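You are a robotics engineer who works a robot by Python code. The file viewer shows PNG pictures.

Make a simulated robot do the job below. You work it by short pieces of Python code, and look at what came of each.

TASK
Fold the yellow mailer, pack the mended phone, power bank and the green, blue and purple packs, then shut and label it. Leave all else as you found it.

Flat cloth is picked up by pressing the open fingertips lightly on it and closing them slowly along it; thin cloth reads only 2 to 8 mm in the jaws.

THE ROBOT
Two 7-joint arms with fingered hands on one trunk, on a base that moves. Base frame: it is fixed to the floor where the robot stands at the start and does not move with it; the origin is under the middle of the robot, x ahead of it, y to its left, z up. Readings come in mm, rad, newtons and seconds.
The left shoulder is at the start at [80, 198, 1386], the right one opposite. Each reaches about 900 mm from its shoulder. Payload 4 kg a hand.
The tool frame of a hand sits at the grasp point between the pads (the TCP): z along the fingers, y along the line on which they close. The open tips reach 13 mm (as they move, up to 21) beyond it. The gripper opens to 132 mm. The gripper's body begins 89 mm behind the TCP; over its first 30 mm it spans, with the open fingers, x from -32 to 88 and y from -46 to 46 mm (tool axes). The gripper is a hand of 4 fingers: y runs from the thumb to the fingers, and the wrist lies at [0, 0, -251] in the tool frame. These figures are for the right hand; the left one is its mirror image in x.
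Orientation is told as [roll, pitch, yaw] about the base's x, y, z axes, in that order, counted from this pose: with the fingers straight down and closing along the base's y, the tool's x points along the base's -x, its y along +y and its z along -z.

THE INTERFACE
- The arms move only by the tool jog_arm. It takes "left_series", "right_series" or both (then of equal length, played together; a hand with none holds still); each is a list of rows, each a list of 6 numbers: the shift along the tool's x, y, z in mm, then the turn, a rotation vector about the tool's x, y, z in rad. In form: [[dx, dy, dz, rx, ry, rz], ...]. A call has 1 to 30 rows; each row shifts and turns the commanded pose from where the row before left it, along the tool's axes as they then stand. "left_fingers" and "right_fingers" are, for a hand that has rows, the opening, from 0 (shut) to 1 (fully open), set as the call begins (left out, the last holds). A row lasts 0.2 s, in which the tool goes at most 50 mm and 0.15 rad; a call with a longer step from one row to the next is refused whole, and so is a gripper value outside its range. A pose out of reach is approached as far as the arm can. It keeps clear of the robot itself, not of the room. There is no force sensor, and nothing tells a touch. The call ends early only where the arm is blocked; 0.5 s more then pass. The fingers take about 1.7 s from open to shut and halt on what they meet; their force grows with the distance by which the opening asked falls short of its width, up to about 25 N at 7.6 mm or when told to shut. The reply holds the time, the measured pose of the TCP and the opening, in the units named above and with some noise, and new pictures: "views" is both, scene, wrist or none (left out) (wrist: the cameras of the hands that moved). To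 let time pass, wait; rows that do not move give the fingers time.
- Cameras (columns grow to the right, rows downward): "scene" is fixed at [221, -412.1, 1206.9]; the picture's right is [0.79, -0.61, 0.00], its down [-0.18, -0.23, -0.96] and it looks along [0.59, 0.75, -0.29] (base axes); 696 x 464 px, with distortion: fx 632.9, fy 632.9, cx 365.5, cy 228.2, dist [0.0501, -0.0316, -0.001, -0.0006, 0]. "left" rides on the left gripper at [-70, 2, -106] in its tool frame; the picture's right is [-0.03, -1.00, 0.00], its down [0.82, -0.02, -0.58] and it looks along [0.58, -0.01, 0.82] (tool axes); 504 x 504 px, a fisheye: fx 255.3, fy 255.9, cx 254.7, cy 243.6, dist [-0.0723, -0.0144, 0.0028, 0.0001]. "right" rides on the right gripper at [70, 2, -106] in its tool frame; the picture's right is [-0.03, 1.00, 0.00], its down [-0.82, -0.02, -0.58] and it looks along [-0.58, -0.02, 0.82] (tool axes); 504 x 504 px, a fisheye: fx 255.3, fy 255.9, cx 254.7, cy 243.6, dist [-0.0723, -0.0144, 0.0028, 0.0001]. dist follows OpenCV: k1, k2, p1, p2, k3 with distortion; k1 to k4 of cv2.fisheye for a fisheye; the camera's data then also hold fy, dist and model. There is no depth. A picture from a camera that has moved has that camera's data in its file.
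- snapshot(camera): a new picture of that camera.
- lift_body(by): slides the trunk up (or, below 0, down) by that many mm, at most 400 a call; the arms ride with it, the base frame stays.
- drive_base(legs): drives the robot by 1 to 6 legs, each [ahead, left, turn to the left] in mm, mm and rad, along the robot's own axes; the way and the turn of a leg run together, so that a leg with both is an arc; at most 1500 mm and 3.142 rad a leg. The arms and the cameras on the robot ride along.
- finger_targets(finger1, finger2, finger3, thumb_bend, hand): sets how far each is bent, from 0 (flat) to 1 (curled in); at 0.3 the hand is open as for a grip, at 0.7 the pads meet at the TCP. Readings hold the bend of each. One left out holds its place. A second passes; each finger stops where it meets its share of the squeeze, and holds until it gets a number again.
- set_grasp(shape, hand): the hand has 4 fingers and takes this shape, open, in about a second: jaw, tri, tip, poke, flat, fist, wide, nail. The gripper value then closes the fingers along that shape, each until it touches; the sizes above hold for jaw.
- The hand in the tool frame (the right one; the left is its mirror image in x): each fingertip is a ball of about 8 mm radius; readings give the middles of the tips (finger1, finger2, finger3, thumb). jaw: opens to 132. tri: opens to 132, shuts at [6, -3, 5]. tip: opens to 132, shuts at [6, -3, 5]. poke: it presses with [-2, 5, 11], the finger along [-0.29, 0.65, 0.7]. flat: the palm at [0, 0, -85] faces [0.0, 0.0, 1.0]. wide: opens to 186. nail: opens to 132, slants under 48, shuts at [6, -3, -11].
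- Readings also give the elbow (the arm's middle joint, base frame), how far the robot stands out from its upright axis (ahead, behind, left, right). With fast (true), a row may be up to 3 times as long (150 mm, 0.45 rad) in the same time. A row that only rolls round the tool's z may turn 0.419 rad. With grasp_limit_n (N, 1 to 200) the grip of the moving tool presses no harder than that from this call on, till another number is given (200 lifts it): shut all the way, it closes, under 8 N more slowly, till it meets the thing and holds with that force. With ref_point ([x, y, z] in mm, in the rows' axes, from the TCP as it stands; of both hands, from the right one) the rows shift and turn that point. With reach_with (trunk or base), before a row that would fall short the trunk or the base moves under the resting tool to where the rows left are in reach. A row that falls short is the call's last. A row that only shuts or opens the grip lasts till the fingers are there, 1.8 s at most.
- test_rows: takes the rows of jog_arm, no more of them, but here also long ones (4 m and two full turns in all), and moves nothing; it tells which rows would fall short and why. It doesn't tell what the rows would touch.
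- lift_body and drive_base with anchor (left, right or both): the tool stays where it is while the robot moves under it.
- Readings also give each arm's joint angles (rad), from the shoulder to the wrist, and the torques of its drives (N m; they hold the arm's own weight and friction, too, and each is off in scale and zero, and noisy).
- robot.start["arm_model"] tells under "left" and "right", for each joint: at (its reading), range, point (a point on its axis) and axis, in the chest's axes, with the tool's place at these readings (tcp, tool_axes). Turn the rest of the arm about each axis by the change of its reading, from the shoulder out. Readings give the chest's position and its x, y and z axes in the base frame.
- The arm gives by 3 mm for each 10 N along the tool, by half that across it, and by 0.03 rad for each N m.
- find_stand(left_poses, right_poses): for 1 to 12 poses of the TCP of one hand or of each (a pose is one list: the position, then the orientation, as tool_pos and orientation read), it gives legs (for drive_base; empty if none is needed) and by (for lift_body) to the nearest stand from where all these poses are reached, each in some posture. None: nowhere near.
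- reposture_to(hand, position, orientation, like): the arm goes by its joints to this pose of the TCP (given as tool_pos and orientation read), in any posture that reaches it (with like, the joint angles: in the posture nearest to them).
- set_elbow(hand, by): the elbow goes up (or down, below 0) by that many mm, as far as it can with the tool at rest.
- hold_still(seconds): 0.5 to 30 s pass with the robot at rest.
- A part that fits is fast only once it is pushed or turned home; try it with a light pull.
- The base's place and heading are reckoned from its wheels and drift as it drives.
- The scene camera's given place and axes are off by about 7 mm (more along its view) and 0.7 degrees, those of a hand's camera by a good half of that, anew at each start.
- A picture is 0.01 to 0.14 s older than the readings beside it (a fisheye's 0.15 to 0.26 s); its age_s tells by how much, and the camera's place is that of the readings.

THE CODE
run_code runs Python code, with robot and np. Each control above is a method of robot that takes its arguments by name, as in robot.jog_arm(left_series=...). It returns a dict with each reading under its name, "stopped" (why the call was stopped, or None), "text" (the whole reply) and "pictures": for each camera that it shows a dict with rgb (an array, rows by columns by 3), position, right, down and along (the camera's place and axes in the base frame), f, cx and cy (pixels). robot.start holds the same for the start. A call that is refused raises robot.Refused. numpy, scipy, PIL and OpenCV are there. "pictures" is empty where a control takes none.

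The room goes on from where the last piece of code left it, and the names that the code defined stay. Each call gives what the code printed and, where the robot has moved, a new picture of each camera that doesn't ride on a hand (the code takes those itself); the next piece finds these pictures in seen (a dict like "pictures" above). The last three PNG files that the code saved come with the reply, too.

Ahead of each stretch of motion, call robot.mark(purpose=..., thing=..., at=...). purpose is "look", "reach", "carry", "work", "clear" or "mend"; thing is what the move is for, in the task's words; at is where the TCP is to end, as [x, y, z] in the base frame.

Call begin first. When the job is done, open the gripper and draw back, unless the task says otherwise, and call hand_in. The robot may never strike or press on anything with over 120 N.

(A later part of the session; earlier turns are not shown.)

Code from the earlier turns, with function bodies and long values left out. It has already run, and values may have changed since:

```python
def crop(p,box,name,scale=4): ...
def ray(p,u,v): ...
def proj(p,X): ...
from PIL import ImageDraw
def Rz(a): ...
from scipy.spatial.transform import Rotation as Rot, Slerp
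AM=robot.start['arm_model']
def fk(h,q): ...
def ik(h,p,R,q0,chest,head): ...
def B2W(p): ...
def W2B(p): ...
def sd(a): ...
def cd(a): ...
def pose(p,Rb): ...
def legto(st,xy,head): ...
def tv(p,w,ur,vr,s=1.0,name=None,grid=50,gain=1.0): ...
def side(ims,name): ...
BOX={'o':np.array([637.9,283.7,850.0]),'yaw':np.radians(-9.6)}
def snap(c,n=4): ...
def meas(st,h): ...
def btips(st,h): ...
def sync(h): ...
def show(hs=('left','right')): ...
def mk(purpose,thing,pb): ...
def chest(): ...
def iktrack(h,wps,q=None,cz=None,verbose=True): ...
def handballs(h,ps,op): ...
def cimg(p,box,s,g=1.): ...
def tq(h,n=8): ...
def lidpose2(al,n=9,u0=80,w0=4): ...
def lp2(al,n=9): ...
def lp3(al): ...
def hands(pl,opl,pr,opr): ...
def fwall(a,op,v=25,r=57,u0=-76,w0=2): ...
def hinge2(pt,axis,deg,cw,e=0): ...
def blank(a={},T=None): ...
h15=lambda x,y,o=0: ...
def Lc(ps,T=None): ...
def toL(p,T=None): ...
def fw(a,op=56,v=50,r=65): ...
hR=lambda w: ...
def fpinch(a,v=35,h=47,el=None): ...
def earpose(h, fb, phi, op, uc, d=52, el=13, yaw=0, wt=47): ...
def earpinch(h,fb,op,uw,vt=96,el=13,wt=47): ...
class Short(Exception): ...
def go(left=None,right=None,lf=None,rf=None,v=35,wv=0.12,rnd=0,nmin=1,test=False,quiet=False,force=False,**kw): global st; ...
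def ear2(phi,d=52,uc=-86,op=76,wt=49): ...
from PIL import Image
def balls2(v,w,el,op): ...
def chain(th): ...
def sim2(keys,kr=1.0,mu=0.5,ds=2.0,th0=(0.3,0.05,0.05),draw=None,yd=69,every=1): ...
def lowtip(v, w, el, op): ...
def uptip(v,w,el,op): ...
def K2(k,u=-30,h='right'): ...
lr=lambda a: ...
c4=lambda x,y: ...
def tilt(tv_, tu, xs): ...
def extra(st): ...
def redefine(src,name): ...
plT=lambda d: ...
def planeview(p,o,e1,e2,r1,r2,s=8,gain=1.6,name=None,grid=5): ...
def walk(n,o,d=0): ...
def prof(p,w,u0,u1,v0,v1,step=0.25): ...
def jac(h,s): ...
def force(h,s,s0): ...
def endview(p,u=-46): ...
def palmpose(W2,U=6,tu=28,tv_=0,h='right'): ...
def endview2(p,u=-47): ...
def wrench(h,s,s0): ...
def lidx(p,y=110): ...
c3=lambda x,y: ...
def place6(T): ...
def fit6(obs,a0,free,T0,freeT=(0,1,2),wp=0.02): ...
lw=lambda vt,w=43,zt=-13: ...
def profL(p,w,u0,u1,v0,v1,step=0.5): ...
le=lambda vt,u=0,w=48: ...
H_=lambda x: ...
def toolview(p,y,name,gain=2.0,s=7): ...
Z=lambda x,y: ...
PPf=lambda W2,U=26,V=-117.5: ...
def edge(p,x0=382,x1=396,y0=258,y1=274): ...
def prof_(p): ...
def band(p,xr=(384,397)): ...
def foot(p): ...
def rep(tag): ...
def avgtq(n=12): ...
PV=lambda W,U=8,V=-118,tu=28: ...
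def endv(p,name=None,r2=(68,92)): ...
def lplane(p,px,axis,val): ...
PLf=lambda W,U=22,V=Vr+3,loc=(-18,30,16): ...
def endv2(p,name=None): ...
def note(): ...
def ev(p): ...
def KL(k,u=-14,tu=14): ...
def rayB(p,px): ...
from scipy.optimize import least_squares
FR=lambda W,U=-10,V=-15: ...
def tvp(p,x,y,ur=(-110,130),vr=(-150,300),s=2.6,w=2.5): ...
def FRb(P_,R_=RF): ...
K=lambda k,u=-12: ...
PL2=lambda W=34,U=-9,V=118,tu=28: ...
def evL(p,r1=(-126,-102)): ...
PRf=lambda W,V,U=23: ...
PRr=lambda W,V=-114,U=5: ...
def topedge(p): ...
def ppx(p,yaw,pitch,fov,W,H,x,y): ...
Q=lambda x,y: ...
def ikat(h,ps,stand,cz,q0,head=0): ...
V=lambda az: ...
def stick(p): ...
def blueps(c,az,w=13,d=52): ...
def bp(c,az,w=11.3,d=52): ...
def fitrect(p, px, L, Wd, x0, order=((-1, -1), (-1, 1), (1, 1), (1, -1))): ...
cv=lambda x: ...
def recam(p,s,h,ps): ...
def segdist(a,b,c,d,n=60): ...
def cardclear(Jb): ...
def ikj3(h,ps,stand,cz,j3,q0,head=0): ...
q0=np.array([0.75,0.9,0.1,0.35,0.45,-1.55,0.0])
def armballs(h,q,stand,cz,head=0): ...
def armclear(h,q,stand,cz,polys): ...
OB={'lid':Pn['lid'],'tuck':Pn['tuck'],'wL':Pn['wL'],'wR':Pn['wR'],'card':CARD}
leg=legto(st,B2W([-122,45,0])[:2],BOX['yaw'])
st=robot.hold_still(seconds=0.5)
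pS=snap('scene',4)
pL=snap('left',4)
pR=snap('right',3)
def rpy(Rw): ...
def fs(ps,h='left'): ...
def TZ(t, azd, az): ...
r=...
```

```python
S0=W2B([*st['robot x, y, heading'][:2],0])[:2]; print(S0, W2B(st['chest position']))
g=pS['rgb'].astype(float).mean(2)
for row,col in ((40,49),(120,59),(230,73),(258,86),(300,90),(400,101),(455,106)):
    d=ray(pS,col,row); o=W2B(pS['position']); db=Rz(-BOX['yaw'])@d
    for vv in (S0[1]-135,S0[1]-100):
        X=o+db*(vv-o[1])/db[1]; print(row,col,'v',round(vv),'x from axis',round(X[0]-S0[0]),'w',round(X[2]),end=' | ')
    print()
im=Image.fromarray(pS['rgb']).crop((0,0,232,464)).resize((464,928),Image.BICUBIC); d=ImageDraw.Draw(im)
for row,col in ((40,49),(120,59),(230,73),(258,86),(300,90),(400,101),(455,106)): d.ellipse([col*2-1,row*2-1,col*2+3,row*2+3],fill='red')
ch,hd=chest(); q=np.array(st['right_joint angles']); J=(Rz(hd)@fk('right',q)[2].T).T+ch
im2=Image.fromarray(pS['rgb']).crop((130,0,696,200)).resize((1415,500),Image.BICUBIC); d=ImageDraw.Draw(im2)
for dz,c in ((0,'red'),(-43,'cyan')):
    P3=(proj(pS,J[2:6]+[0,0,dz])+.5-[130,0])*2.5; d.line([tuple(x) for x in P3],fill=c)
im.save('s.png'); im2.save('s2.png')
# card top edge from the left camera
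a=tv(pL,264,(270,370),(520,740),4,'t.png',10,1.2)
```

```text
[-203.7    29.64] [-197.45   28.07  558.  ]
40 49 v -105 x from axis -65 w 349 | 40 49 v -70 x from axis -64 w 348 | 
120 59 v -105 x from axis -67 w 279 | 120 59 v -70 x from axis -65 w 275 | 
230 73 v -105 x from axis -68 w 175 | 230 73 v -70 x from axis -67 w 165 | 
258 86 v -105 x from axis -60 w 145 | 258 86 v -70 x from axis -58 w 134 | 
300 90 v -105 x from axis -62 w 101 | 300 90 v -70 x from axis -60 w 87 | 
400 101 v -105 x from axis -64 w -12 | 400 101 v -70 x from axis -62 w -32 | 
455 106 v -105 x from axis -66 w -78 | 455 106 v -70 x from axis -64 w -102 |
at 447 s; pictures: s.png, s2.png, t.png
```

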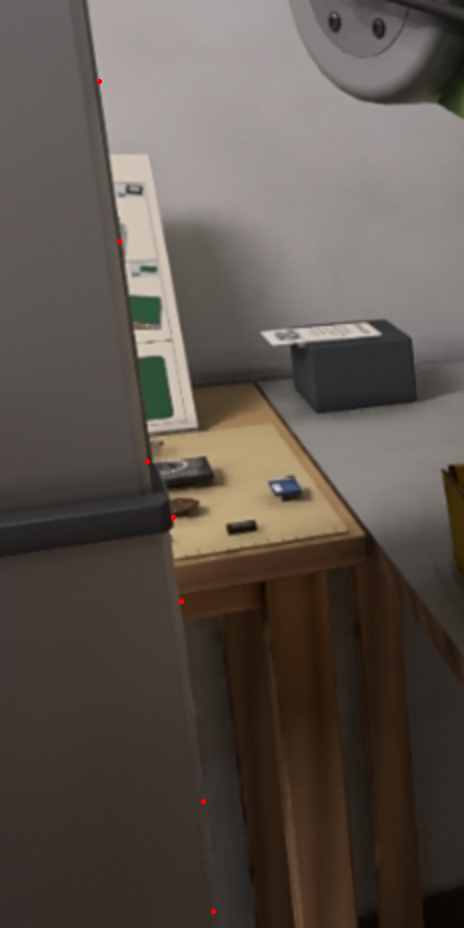

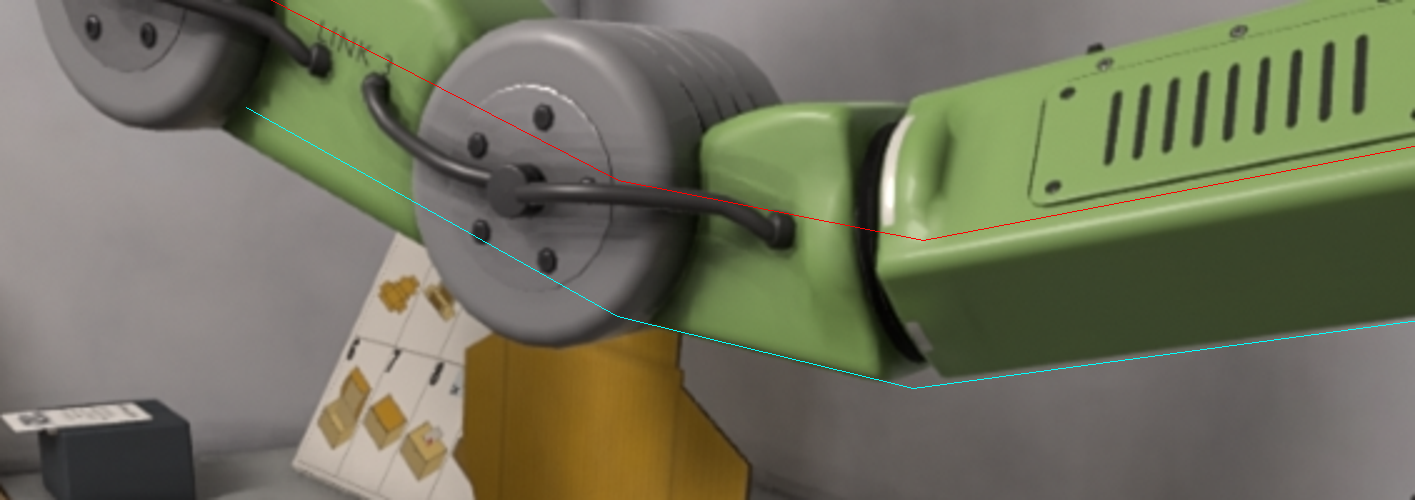

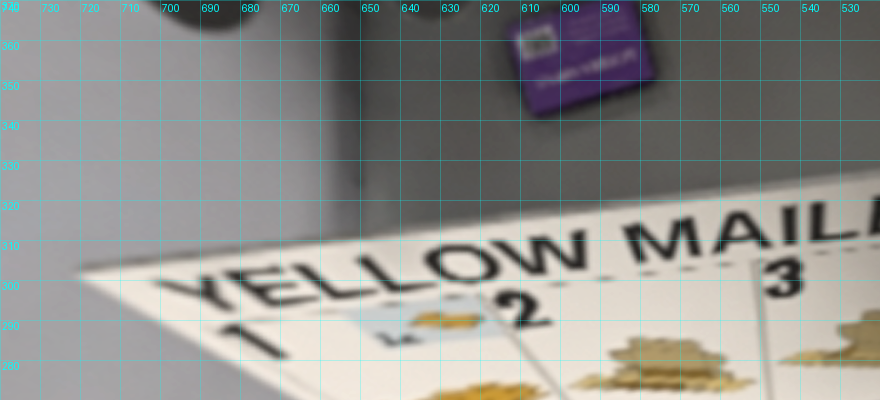

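```python
CE=np.array([(354,300,266),(303,721,266)],float)
def cardclear(Jb):
    return min(segdist(Jb[4],Jb[5],*CE)-41,segdist(Jb[3],Jb[4],*CE)-42,segdist(Jb[3],Jb[3],*CE)-62)
def ikj4(h,ps,stand,cz,j4,q0,head=0):
    ch=B2W([stand[0],stand[1],0]); ch[2]=cz; hd=BOX['yaw']+np.radians(head)
    p,R=pose(*ps); Rc=Rz(hd); pc=Rc.T@(p-ch); RR=Rc.T@R; lo,hi=np.array(AM[h]['range']).T
    def f(q):
        a,B,_=fk(h,q); return np.r_[(a-pc),200*Rot.from_matrix(B@RR.T).as_rotvec(),5*(q[3]-j4),0.1*(q-q0)]
    s=least_squares(f,np.clip(q0,lo+.01,hi-.01),bounds=(lo,hi)); J=(Rc@fk(h,s.x)[2].T).T+ch
    return s.x,np.linalg.norm(f(s.x)[:3]),np.array([W2B(j) for j in J])
PC=np.array([447,658.]); ax=np.array([cd(105),sd(105)])
for t in (0,6,10,14):
  for off in (0,-10):
    c=PC+ax*off; w=13.5+18*sd(t)+1.5; out=[]
    ps=((c[0],c[1],w),TZ(t,105,105))
    wr=np.array(ps[0])-251*ps[1][:,2]; hz=np.linalg.norm(wr[:2]-[33,226]); cz=850+wr[2]+np.sqrt(644.5**2-hz**2)
    for j4 in (0.05,0.25):
        q,e,Jb=ikj4('left',ps,(-47,28),min(cz,1428),j4,q0); out.append(f'j3={q[2]:.2f} j4={q[3]:.2f} e={e:.1f} c={cardclear(Jb):.0f}')
    print(t,off,'wrist',wr.round(),'cz',round(cz),' | '.join(out))
```

```text
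0 0 wrist [447. 658. 266.] cz 1356 j3=-0.12 j4=0.18 e=0.2 c=12 | j3=-0.09 j4=0.25 e=0.0 c=5
0 -10 wrist [450. 648. 266.] cz 1368 j3=-0.12 j4=0.18 e=0.2 c=15 | j3=-0.09 j4=0.25 e=0.0 c=8
6 0 wrist [454. 633. 267.] cz 1387 j3=-0.12 j4=0.18 e=0.2 c=20 | j3=-0.08 j4=0.25 e=0.0 c=13
6 -10 wrist [456. 623. 267.] cz 1397 j3=-0.12 j4=0.18 e=0.2 c=23 | j3=-0.08 j4=0.25 e=0.0 c=16
10 0 wrist [458. 616. 265.] cz 1403 j3=-0.12 j4=0.18 e=0.2 c=23 | j3=-0.08 j4=0.25 e=0.0 c=17
10 -10 wrist [461. 606. 265.] cz 1411 j3=-0.12 j4=0.18 e=0.2 c=26 | j3=-0.08 j4=0.25 e=0.0 c=19
14 0 wrist [463. 599. 263.] cz 1415 j3=-0.12 j4=0.18 e=0.2 c=25 | j3=-0.08 j4=0.25 e=0.0 c=18
14 -10 wrist [465. 590. 263.] cz 1423 j3=-0.12 j4=0.18 e=0.2 c=27 | j3=-0.07 j4=0.25 e=0.0 c=20
at 447 s; pictures: none, as the robot has not moved
```

```python
ql=np.array(st['left_joint angles']); qr=np.array(st['right_joint angles'])
print('L',armclear('left',ql,(-47,28),1408,OB),'| R',armclear('right',qr,(-47,28),1408,OB))
mk('reach','purple pack',(440,619,330))
leg=legto(st,B2W([-56,28,0])[:2],st['robot x, y, heading'][2]); print(leg)
st=robot.drive_base(legs=[leg]); print(st['stopped'],st['robot x, y, heading'],W2B([*st['robot x, y, heading'][:2],0]))
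sync('left'); sync('right'); show()
pS=snap('scene',4); pL=snap('left',4); pR=snap('right',3)
side([Image.fromarray(p['rgb']).resize((690,690)) for p in (pL,pR)],'h.png')
a=tv(pL,10,(300,550),(540,790),3.4,'t.png',10,1.6)
```

```text
L  | R tuck:knee:37
[147.6936783458727, -1.8741169463245975, 0.0]
None [594.6, 319.7, -0.166] [ -48.7    28.27 -850.  ]
left tcp [441.3 618.  329.5] z [-0.  0. -1.] x [-0.04  1.    0.  ] err [0. 0. 0.] 0.0 w 99.2 q [ 0.77  0.74  1.    0.23  1.05 -2.58  0.32]
right tcp [ 251.8 -564.5  107.1] z [-0.01 -0.   -1.  ] x [-0.04  1.    0.  ] err [0. 0. 0.] 0.0 w 78.3 q [ 1.06 -0.09  1.07  0.81  0.81 -2.25 -0.29]
t 449.1 chest [595.8, 318.0, 1407.7] stopped None
at 449 s; pictures: scene, h.png, t.png
```

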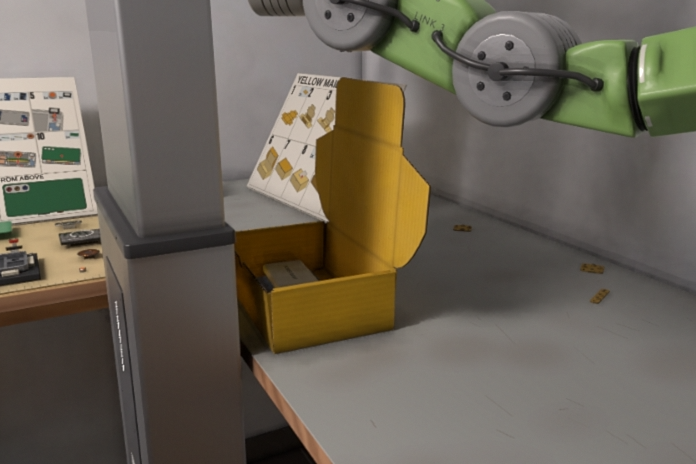

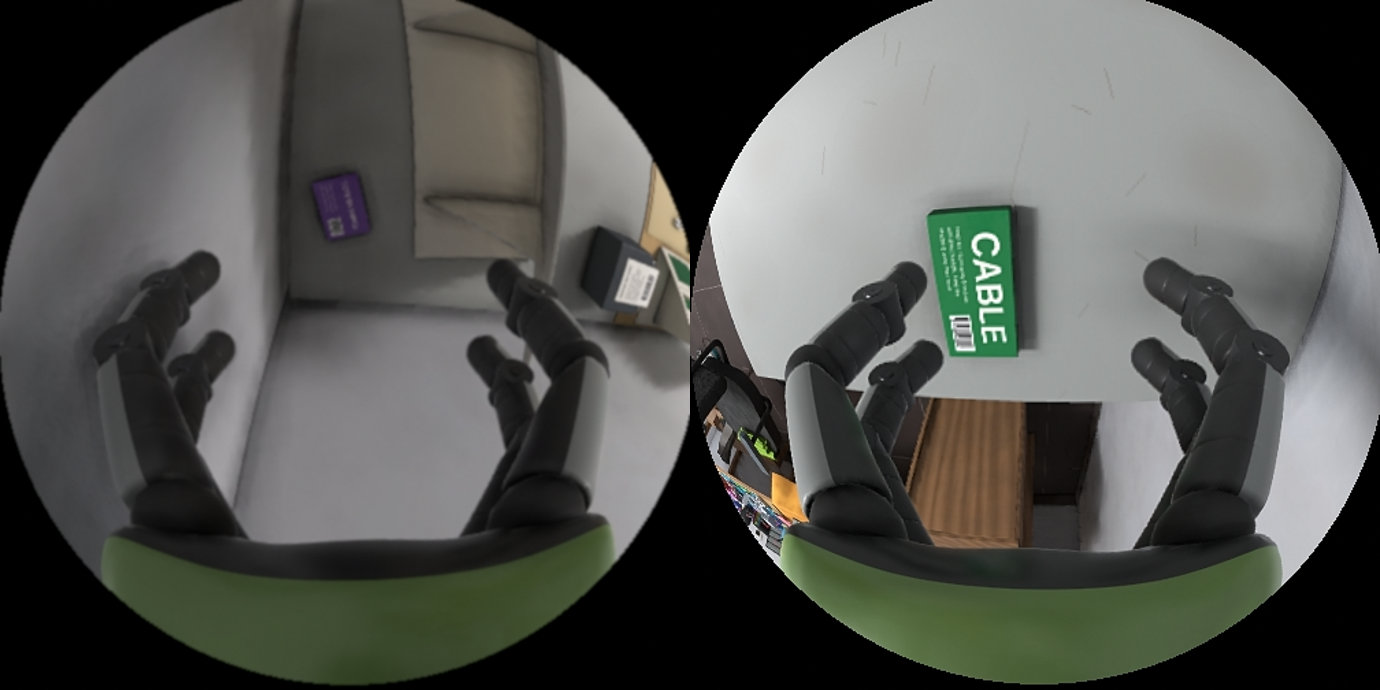

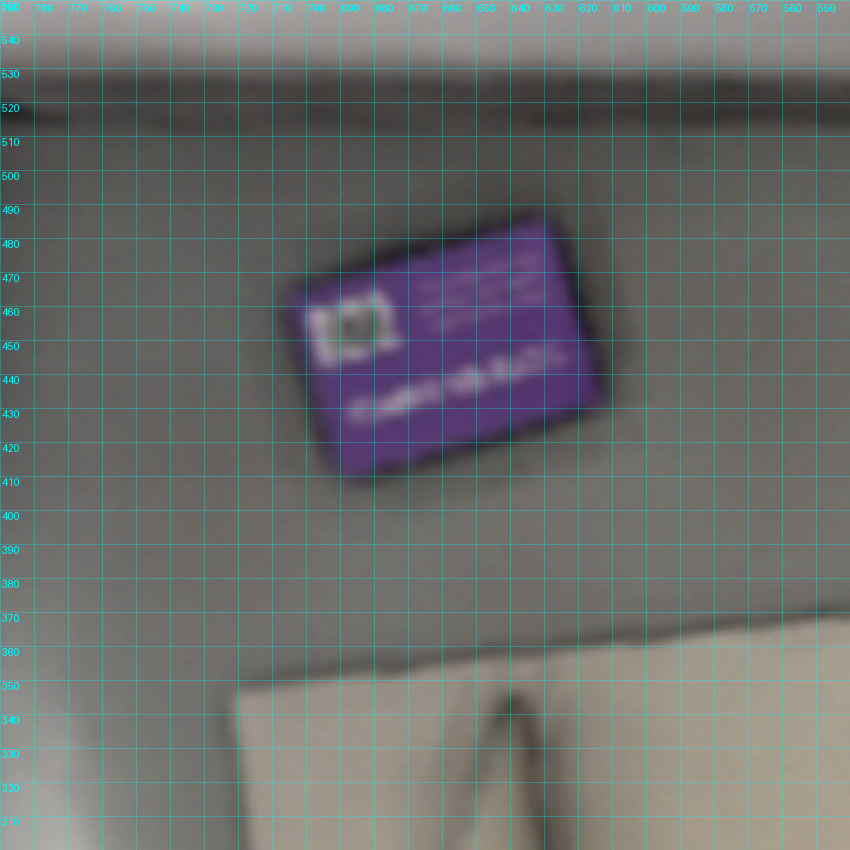

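```python
pL_pur2=pL; pR_g1=pR
b=tv(pR,20,(150,270),(-670,-520),4,'t2.png',10,1.0)
Lw=[((440,640,220),TZ(4,105,98)),((441,648,110),TZ(7,105,103))]
ps=go(left=Lw,v=30,rnd=20,test=True)
ch,hd=chest(); q=np.array(st['left_joint angles'])
for p,R in ps['left'][::2]:
    q,e1,e2,J=ik('left',p,R,q,ch,hd); Jb=np.array([W2B(j) for j in J]); X,r,nm=handballs('left',cv((p,R)),78)
    print(W2B(p).round(),q,'card',round(cardclear(Jb)),'wall',round(529-(X[:,0]+r).max()),nm[(X[:,0]+r).argmax()])
```

```text
9 rows every row is in reach
[441. 618. 330.] [ 0.76  0.74  0.99  0.23  1.04 -2.58  0.32] card 195 wall 22 prox+y-x
[441. 626. 289.] [ 0.77  0.68  0.91  0.34  0.94 -2.47  0.26] card 161 wall 22 prox+y-x
[440. 637. 234.] [ 0.77  0.63  0.79  0.43  0.79 -2.31  0.19] card 122 wall 22 prox+y-x
[440. 643. 179.] [ 0.76  0.62  0.66  0.49  0.65 -2.13  0.13] card 86 wall 21 prox+y-x
[441. 647. 124.] [ 0.76  0.64  0.51  0.49  0.53 -1.93  0.08] card 54 wall 19 wrist
at 449 s; pictures: scene, t2.png
```

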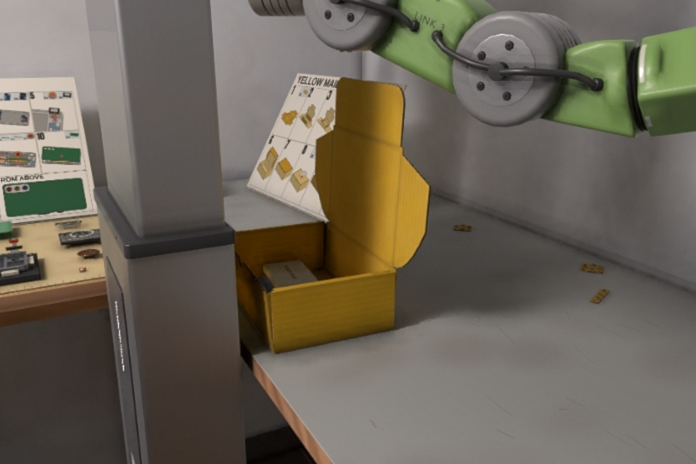

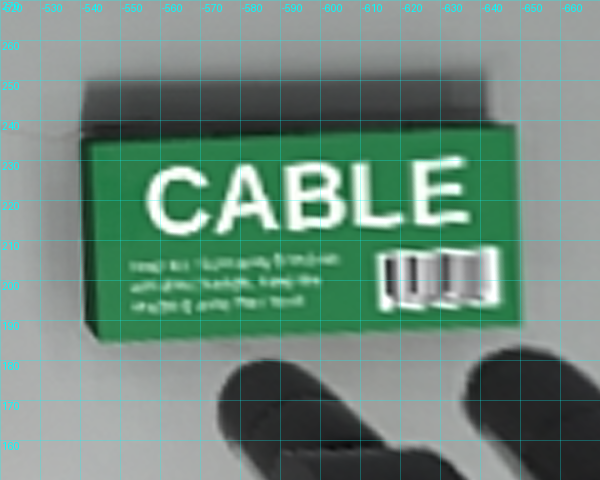

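```python
Rw=[((215,-596,62),V(92)),((211,-598,42),V(92))]
qr=iktrack('right',Rw,verbose=False); print(armclear('right',qr,(-47,27),1408,OB))
mk('reach','purple pack and green pack',(441,648,110))
go(left=Lw,right=Rw,v=28,rnd=20,lf=78,rf=70)
pS=snap('scene',4); pL=snap('left',4); pR=snap('right',3)
a=tv(pL,12,(380,520),(590,730),5,None,10,1.8); b=tv(pR,14,(145,285),(-670,-530),5,None,10,1.0); side([a,b],'t.png')
ch,hd=chest(); q=np.array(st['left_joint angles']); Jb=np.array([W2B(j) for j in (Rz(hd)@fk('left',q)[2].T).T+ch]); print('card',cardclear(Jb))
crop(pS,(240,0,480,160),'s.png',5)
```

```text
tuck:knee:45
left tcp [439.7 649.5 111. ] z [-0.03  0.11 -0.99] x [-0.22  0.97  0.12] err [-1.3  1.5  1. ] 0.004 w 77.7 q [ 0.76  0.65  0.48  0.48  0.5  -1.89  0.07]
right tcp [ 211.5 -597.3   43.1] z [ 0.  0. -1.] x [-0.04  1.    0.  ] err [0.5 0.7 1.1] 0.004 w 69.5 q [ 1.17  0.03  0.84  0.78  0.67 -2.01 -0.54]
t 451.3 chest [595.8, 318.1, 1407.8] stopped None
card 48.004826049541066
at 451 s; pictures: scene, t.png, s.png
```

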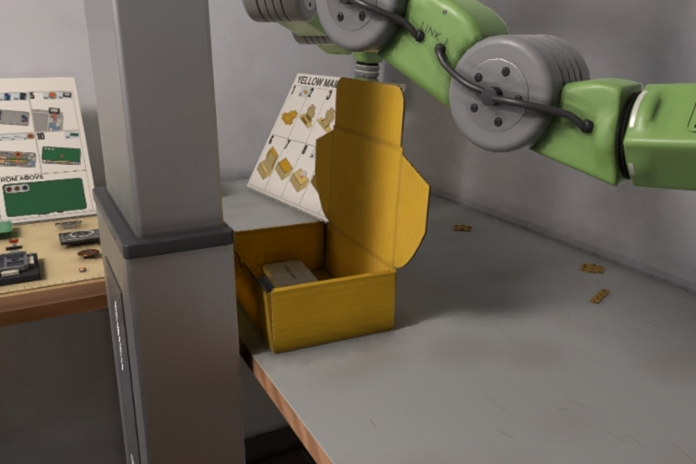

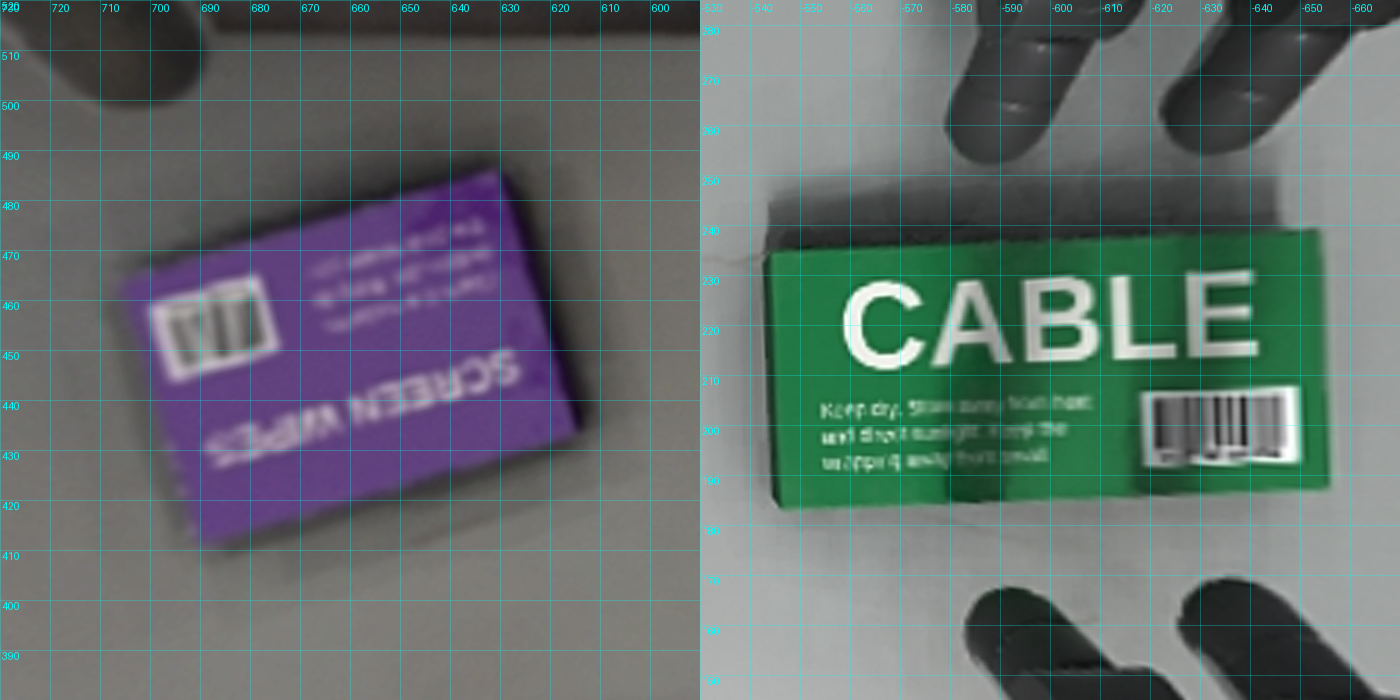

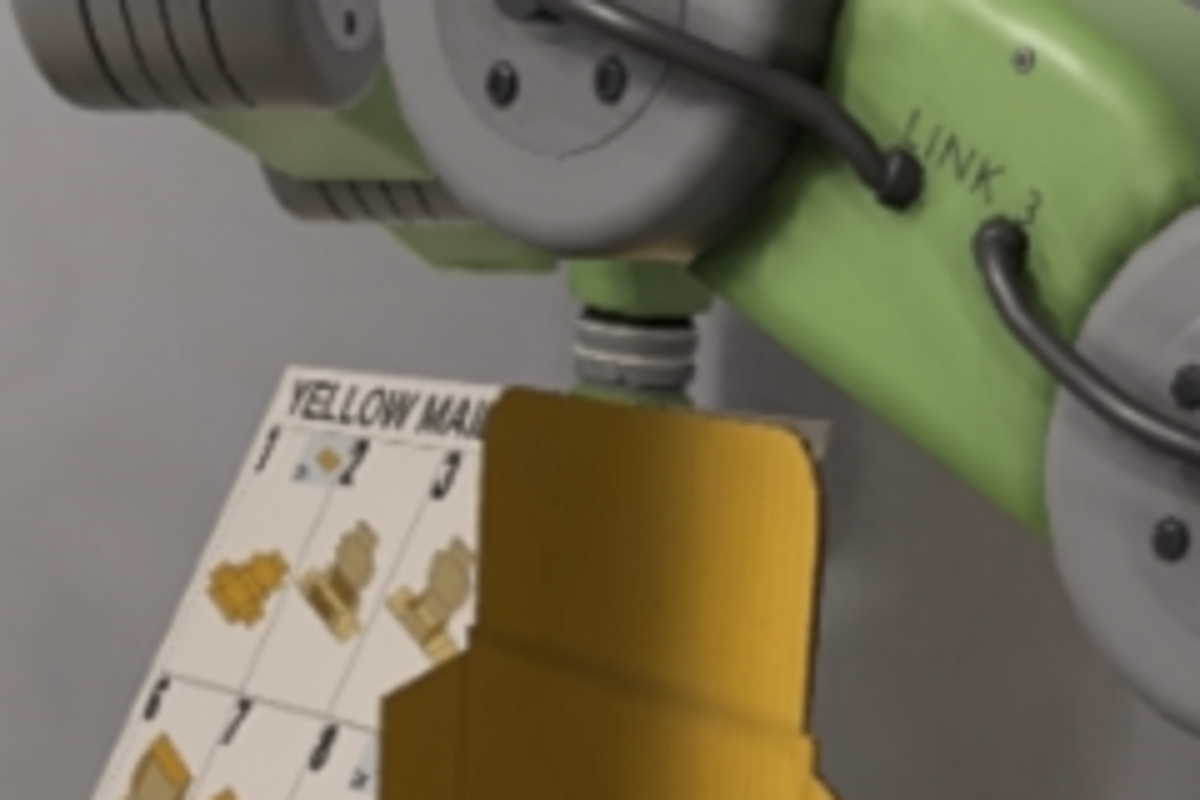

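```python
ch,hd=chest(); Sb=W2B(ch)[:2]; print(Sb)
def simdown(q,tilt_,tgt,cz):
    ch2=ch.copy(); ch2[2]=cz; out=[]
    for w in (110,90,70,55,40,30,22,tgt[2]):
        q,e1,e2,J=ik('left',*pose((tgt[0],tgt[1],w),TZ(tilt_,105,104.8)),q,ch2,hd); Jb=np.array([W2B(j) for j in J])
        out.append(f'w{w:.0f}: d{np.linalg.norm(Jb[5]-Jb[1]):.0f} j4={q[3]:.2f} c={cardclear(Jb):.0f}')
    print(' | '.join(out),'e',round(e1,1))
ql=np.array(st['left_joint angles'])
qe,e,Jb=ikj4('left',((441,648,110),TZ(7,105,103)),Sb,1408,0.1,ql); print(qe,e,Jb[3],W2B(st['left_elbow']))
for t,tg,cz in ((7,(445,652,15.5),1408),(7,(445,652,15.5),1396),(4,(446,652,14.5),1386),(0,(447,650,13.5),1366)):
    print(t,tg,cz); simdown(ql,t,tg,cz); simdown(qe,t,tg,cz)
crop(pL,(200,130,300,250),'c.png',8)
```

```text
[-47.25  26.9 ]
[ 0.76  0.66  0.7   0.1   0.4  -1.69 -0.  ] 1.608181007277845e-05 [231.13 412.4  427.05] [222.55 408.13 386.  ]
7 (445, 652, 15.5) 1408
w110: d614 j4=0.46 c=50 | w90: d620 j4=0.44 c=39 | w70: d628 j4=0.42 c=29 | w55: d634 j4=0.40 c=23 | w40: d640 j4=0.36 c=18 | w30: d644 j4=0.33 c=17 | w22: d647 j4=0.33 c=19 | w16: d647 j4=0.33 c=14 e 1.6
w110: d614 j4=0.10 c=71 | w90: d620 j4=0.11 c=58 | w70: d628 j4=0.13 c=45 | w55: d634 j4=0.15 c=37 | w40: d640 j4=0.18 c=28 | w30: d644 j4=0.22 c=24 | w22: d647 j4=0.33 c=19 | w16: d647 j4=0.33 c=14 e 1.6
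7 (445, 652, 15.5) 1396
w110: d610 j4=0.46 c=44 | w90: d616 j4=0.45 c=33 | w70: d623 j4=0.44 c=23 | w55: d629 j4=0.42 c=16 | w40: d635 j4=0.39 c=10 | w30: d639 j4=0.37 c=7 | w22: d642 j4=0.35 c=5 | w16: d645 j4=0.32 c=6 e 0.0
w110: d610 j4=0.09 c=68 | w90: d616 j4=0.10 c=54 | w70: d623 j4=0.12 c=41 | w55: d629 j4=0.14 c=32 | w40: d635 j4=0.16 c=24 | w30: d639 j4=0.18 c=18 | w22: d642 j4=0.20 c=14 | w16: d645 j4=0.23 c=12 e 0.0
4 (446, 652, 14.5) 1386
w110: d613 j4=0.42 c=46 | w90: d619 j4=0.42 c=34 | w70: d626 j4=0.40 c=24 | w55: d631 j4=0.39 c=17 | w40: d637 j4=0.37 c=11 | w30: d641 j4=0.35 c=8 | w22: d644 j4=0.33 c=7 | w14: d647 j4=0.33 c=10 e 0.1
w110: d613 j4=0.06 c=69 | w90: d619 j4=0.08 c=55 | w70: d626 j4=0.11 c=42 | w55: d631 j4=0.13 c=32 | w40: d637 j4=0.15 c=24 | w30: d641 j4=0.18 c=18 | w22: d644 j4=0.21 c=14 | w14: d647 j4=0.32 c=10 e 0.1
0 (447, 650, 13.5) 1366
w110: d616 j4=0.37 c=44 | w90: d621 j4=0.37 c=32 | w70: d627 j4=0.37 c=21 | w55: d632 j4=0.36 c=13 | w40: d637 j4=0.35 c=7 | w30: d640 j4=0.33 c=3 | w22: d643 j4=0.32 c=2 | w14: d647 j4=0.31 c=2 e 0.0
w110: d616 j4=0.03 c=67 | w90: d621 j4=0.06 c=52 | w70: d627 j4=0.09 c=39 | w55: d632 j4=0.12 c=29 | w40: d637 j4=0.15 c=20 | w30: d640 j4=0.17 c=14 | w22: d643 j4=0.20 c=9 | w14: d647 j4=0.28 c=5 e 0.0
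at 451 s; pictures: c.png
```

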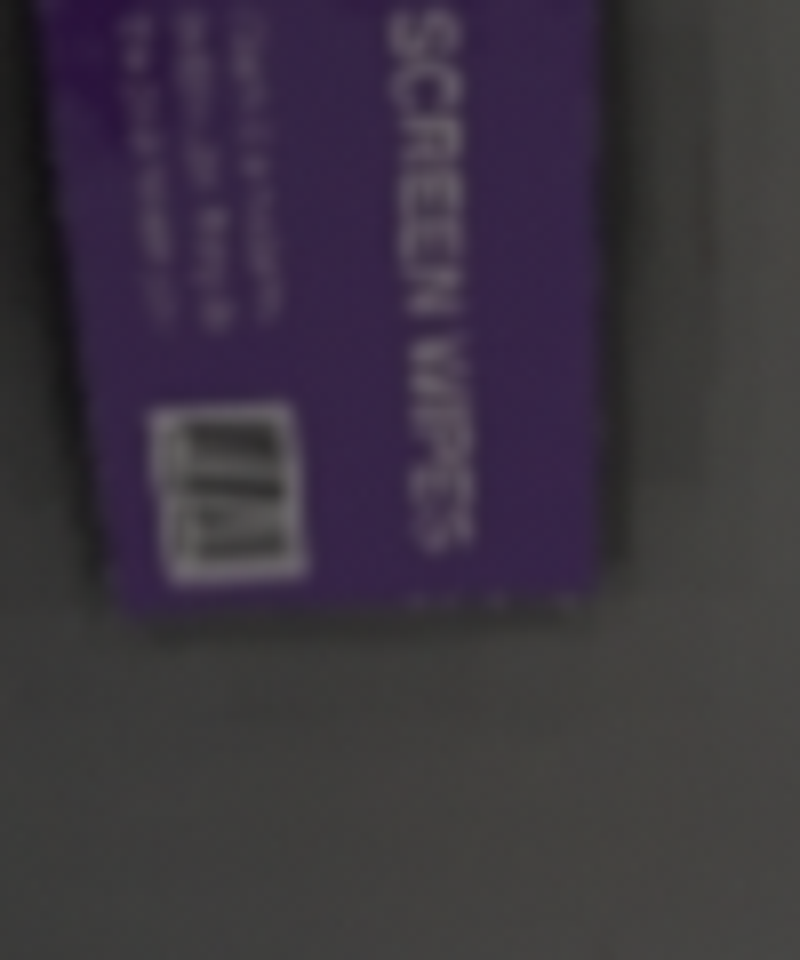

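```python
mk('reach','purple pack and green pack',(445,652,45))
st=robot.set_elbow(hand='left',by=35); print(st['stopped'],st['left_joint angles'],W2B(st['left_elbow']))
go(left=[((445,651,45),TZ(7,105,104.8))],right=[((211.3,-600.5,14.5),V(92))],v=14)
pS=snap('scene',6); pL=snap('left',6); pR=snap('right',2)
a=tv(pL,11,(380,520),(590,730),5,None,10,1.8); b=tv(pR,14,(145,285),(-670,-530),5,None,10,1.0); side([a,b],'t.png')
ch,hd=chest(); q=np.array(st['left_joint angles']); Jb=np.array([W2B(j) for j in (Rz(hd)@fk('left',q)[2].T).T+ch]); print('card',cardclear(Jb))
crop(pS,(280,30,420,110),'s.png',8)
print(btips(st,'right').round(1)); print(btips(st,'left').round(1))
```

```text
None [0.759, 0.644, 0.511, 0.435, 0.483, -1.854, 0.054] [220.68 406.6  394.2 ]
left tcp [444.7 650.4  45.5] z [-0.03  0.11 -0.99] x [-0.25  0.96  0.12] err [-0.3 -0.6  0.5] 0.004 w 77.7 q [ 0.76  0.85  0.17  0.34  0.35 -1.55 -0.02]
right tcp [ 210.4 -601.6   15.7] z [ 0.  0. -1.] x [-0.03  1.    0.  ] err [-0.9 -1.1  1.2] 0.004 w 69.5 q [ 1.18  0.09  0.71  0.78  0.62 -1.91 -0.59]
t 453.7 chest [594.7, 317.1, 1410.3] stopped None
card 23.01478657305171
[[ 252.9 -582.2   11.1]
 [ 254.  -618.1   10.7]
 [ 168.2 -620.4   10.5]
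 [ 166.7 -585.1   11.1]]
[[494.3 645.4  38.4]
 [485.  680.7  43.5]
 [393.6 656.   42.5]
 [403.2 621.5  37.7]]
at 454 s; pictures: scene, t.png, s.png
```

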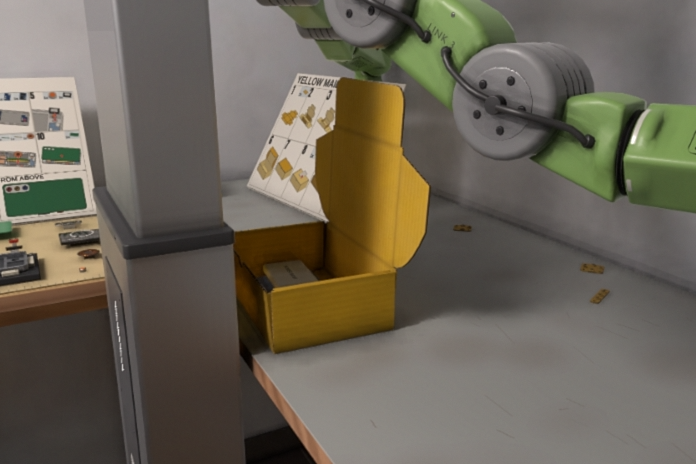

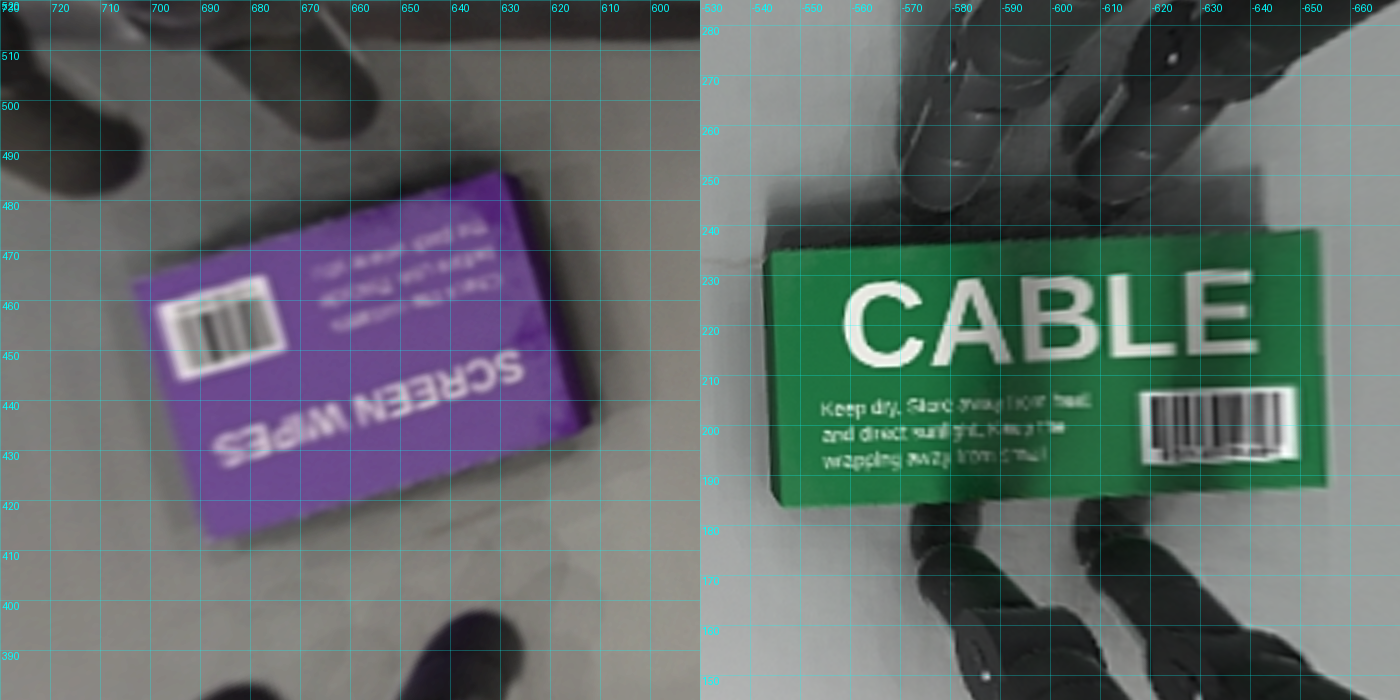

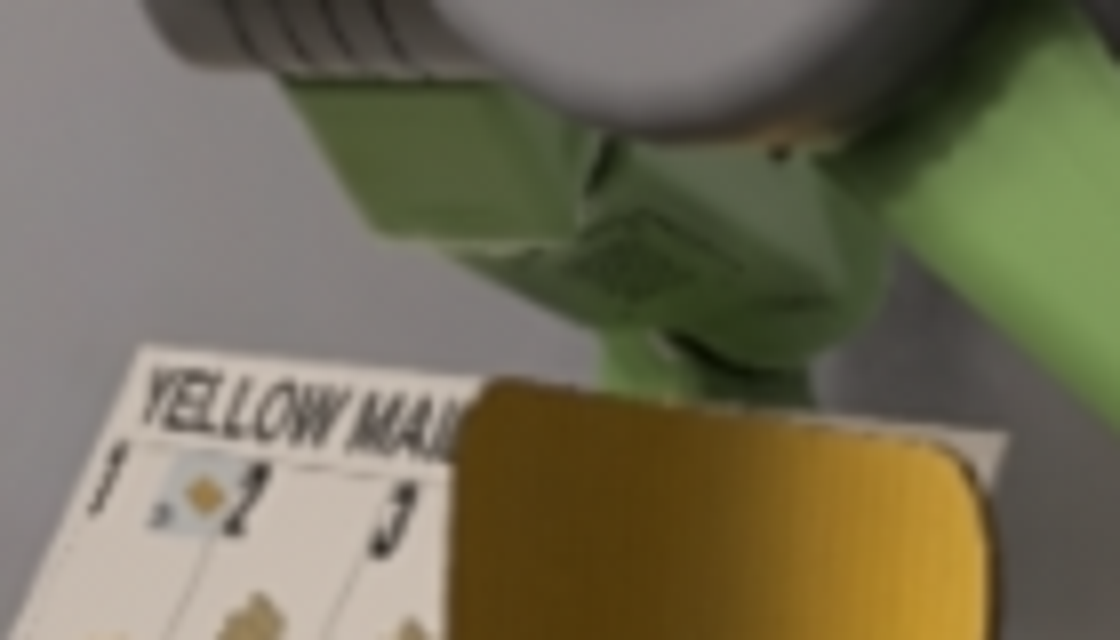

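```python
mk('reach','green pack',(211,-600,14))
go(right=[((211.5,-600,13.2),V(92))],rf=0,nmin=4,grasp_limit_n=12)
print(btips(st,'right').round(1))
pR0=snap('right',2)
if 46<st['right_gripper_width']<53:
    mk('carry','green pack',(211,-600,75))
    go(right=[((211,-600,75),V(92))],left=[((445.5,653,56),TZ(3,105,104.8))],v=13)
pR=snap('right',2)
side([Image.fromarray(p['rgb']).crop((100,90,410,400)).resize((690,690),Image.BICUBIC) for p in (pR0,pR)],'h.png')
ch,hd=chest(); q=np.array(st['left_joint angles']); Jb=np.array([W2B(j) for j in (Rz(hd)@fk('left',q)[2].T).T+ch]); print('card',cardclear(Jb),'d',np.linalg.norm(Jb[5]-Jb[1]))
print('R after lowering:',armclear('right',np.array(st['right_joint angles']),W2B(ch)[:2],ch[2]-37,OB))
```

```text
right tcp [ 210.8 -600.4   14.7] z [ 0.  0. -1.] x [-0.03  1.    0.  ] err [-0.7 -0.4  1.5] 0.004 w 46.9 q [ 1.18  0.08  0.71  0.78  0.62 -1.91 -0.59]
t 455.6 chest [594.5, 317.2, 1410.3] stopped None
[[ 241.4 -580.7   10. ]
 [ 242.6 -617.4    9.8]
 [ 180.4 -618.9    8.8]
 [ 180.  -583.4    9.3]]
left tcp [444.3 655.5  56. ] z [-0.01  0.05 -1.  ] x [-0.25  0.97  0.05] err [-1.2  2.5  0. ] 0.007 w 77.7 q [ 0.78  0.95  0.11  0.28  0.41 -1.57 -0.06]
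right tcp [ 210.  -600.1   75.9] z [ 0. -0. -1.] x [-0.03  1.   -0.  ] err [-1.  -0.1  0.9] 0.005 w 46.9 q [ 1.18  0.01  0.89  0.81  0.74 -2.13 -0.48]
t 457.3 chest [594.4, 317.4, 1410.3] stopped None
card 38.28563387391057 d 641.5268691264481
R after lowering: lid:knee:69 tuck:knee:18
at 457 s; pictures: scene, h.png
```

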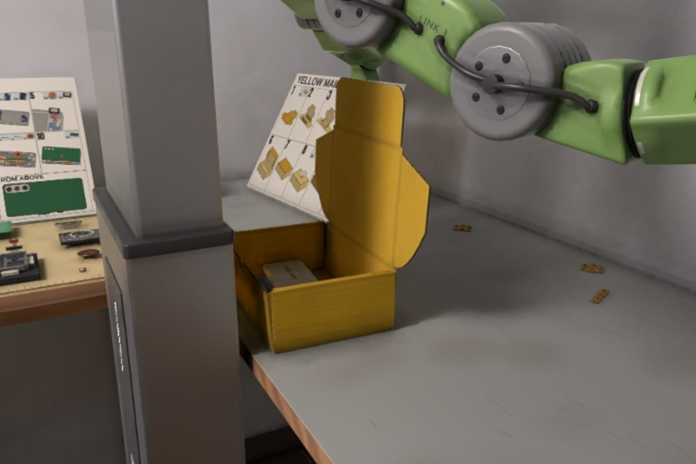

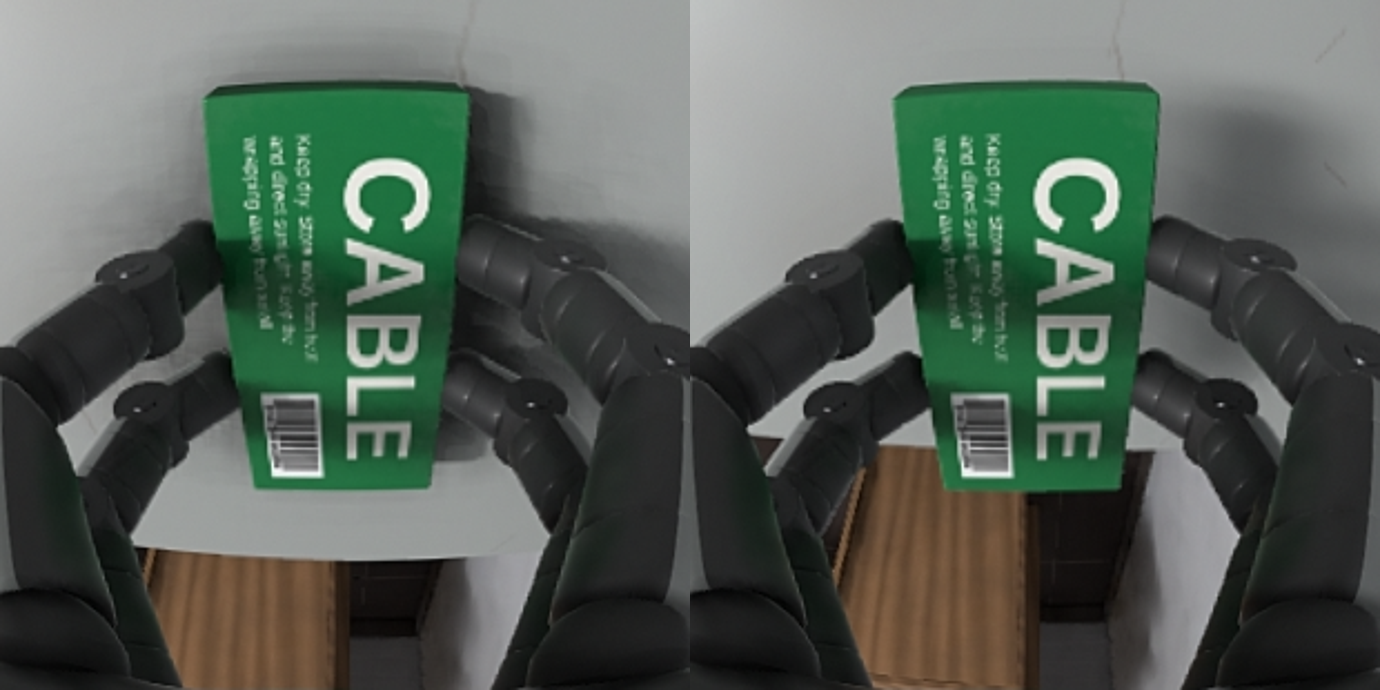

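```python
mk('reach','purple pack',(445,654,23))
s0=st
st=robot.lift_body(by=-33)
print([l for l in st['text'].split('\n') if not l.startswith(('left_','right_'))])
sync('left'); sync('right'); show()
print(force('left',st,s0))
pS=snap('scene',6); pL=snap('left',4)
ch,hd=chest(); q=np.array(st['left_joint angles']); Jb=np.array([W2B(j) for j in (Rz(hd)@fk('left',q)[2].T).T+ch]); print('card',cardclear(Jb),'d',np.linalg.norm(Jb[5]-Jb[1]))
crop(pS,(280,30,420,110),'s.png',8)
a=tv(pL,10,(380,520),(590,730),5,'t.png',10,1.8)
print(btips(st,'left').round(1))
```

```text
['time: 458.3', 'trunk travel left (down, up): [-787.0, 53.0]', 'robot x, y, heading: [594.5, 319.8, -0.166]', 'stands out: [574.0, 275.0, 671.0, 685.0]', 'chest position: [594.7, 317.2, 1376.3]', 'chest axes: [[0.9862, -0.1657, -0.0018], [0.1657, 0.9862, -0.0002], [0.0018, -0.0001, 1.0]]']
left tcp [444.1 654.2  23.4] z [-0.01  0.05 -1.  ] x [-0.25  0.97  0.06] err [0. 0. 0.] 0.0 w 77.7 q [ 0.78  0.95  0.12  0.28  0.41 -1.57 -0.06]
right tcp [ 210.7 -600.9   43.3] z [ 0.  0. -1.] x [-0.04  1.    0.  ] err [0. 0. 0.] 0.0 w 46.9 q [ 1.18  0.02  0.89  0.81  0.74 -2.13 -0.48]
t 458.3 chest [594.7, 317.2, 1376.3] stopped None
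(array([ 0.3,  0.9, -0.6]), 1.1)
card 5.624086002084184 d 641.3801282187283
[[493.9 648.7  17.4]
 [484.6 684.3  20.2]
 [393.1 659.8  19.2]
 [402.7 625.   16.7]]
at 458 s; pictures: scene, s.png, t.png
```

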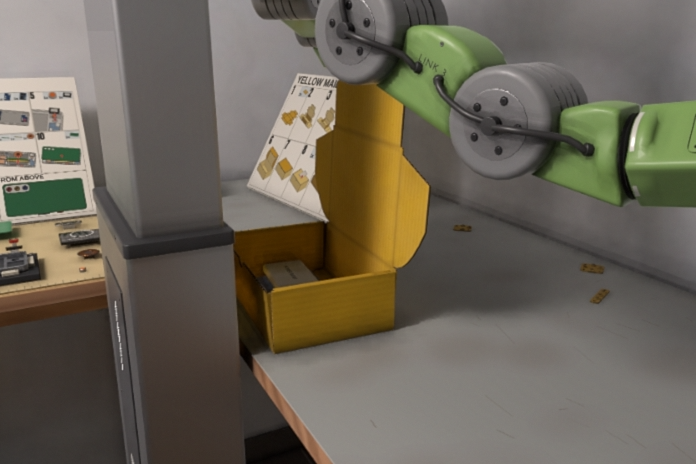

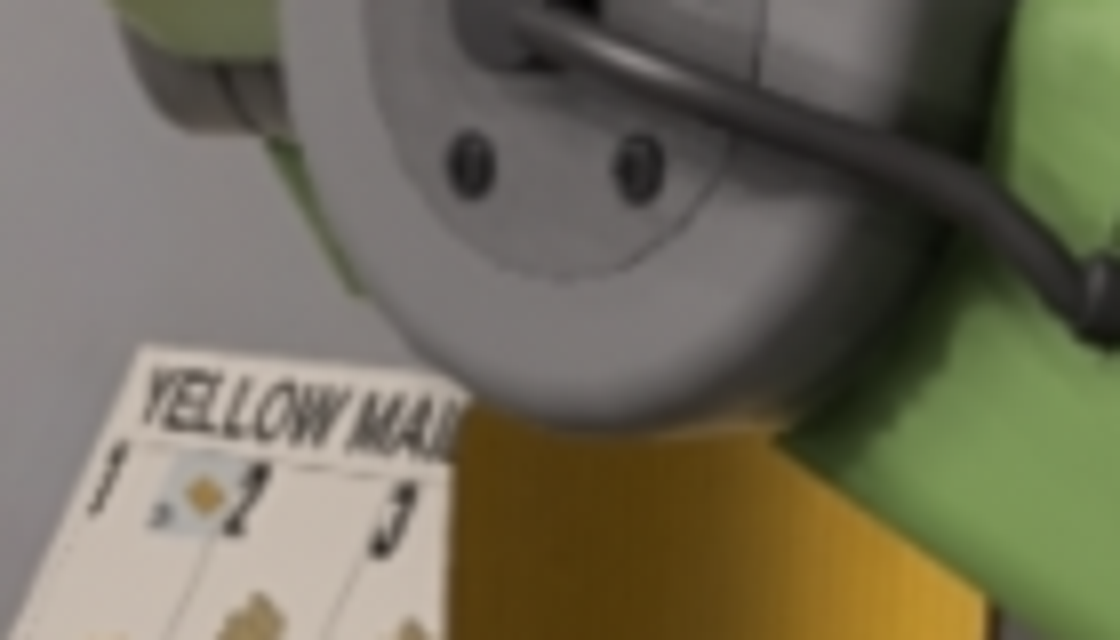

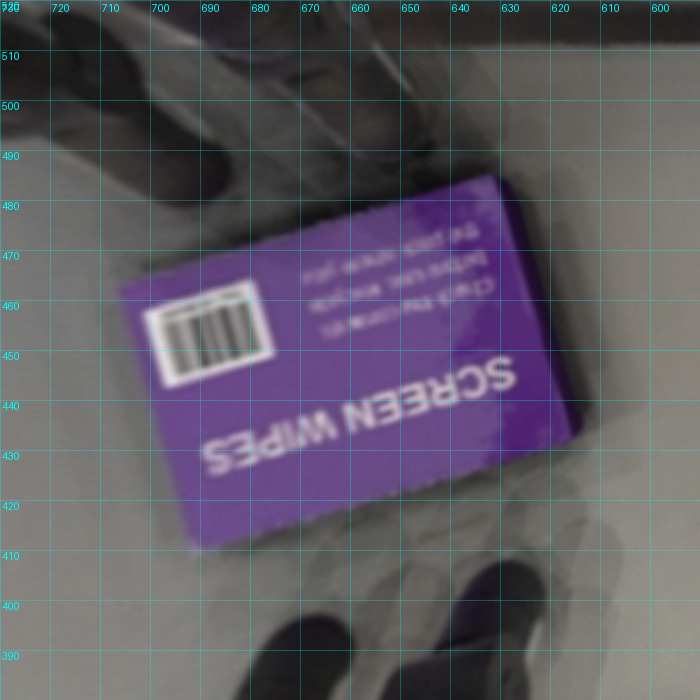

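```python
s0=st
mk('reach','purple pack',(444,653,13))
try: go(left=[((445,653,12.5),TZ(2.5,105,104.8))],v=4,lf=73)
except Short as e: print(e)
print(btips(st,'left').round(1),force('left',st,s0))
pS=snap('scene',4); pL=snap('left',4)
ch,hd=chest(); q=np.array(st['left_joint angles']); Jb=np.array([W2B(j) for j in (Rz(hd)@fk('left',q)[2].T).T+ch]); print('card',cardclear(Jb),'d',np.linalg.norm(Jb[5]-Jb[1]))
a=tv(pL,10,(380,520),(590,730),5,None,10,1.8); b=Image.fromarray(np.clip(pL['rgb']*1.8,0,255).astype(np.uint8)).crop((120,100,390,370)).resize((700,700),Image.BICUBIC); side([a,b],'t.png')
```

```text
left tcp [445.5 652.3  14.6] z [-0.01  0.04 -1.  ] x [-0.26  0.96  0.04] err [ 0.5 -0.7  2.1] 0.006 w 72.0 q [ 0.79  1.05 -0.04  0.28  0.41 -1.51 -0.07]
t 459.4 chest [594.9, 317.5, 1374.5] stopped None
[[489.8 647.    9.1]
 [482.8 681.7  10.2]
 [397.8 658.7   9.7]
 [407.5 624.1   7.4]] (array([ 0.8, -0.5, -2.8]), 2.9)
card 4.399447762850464 d 645.5767823204205
at 459 s; pictures: scene, t.png
```

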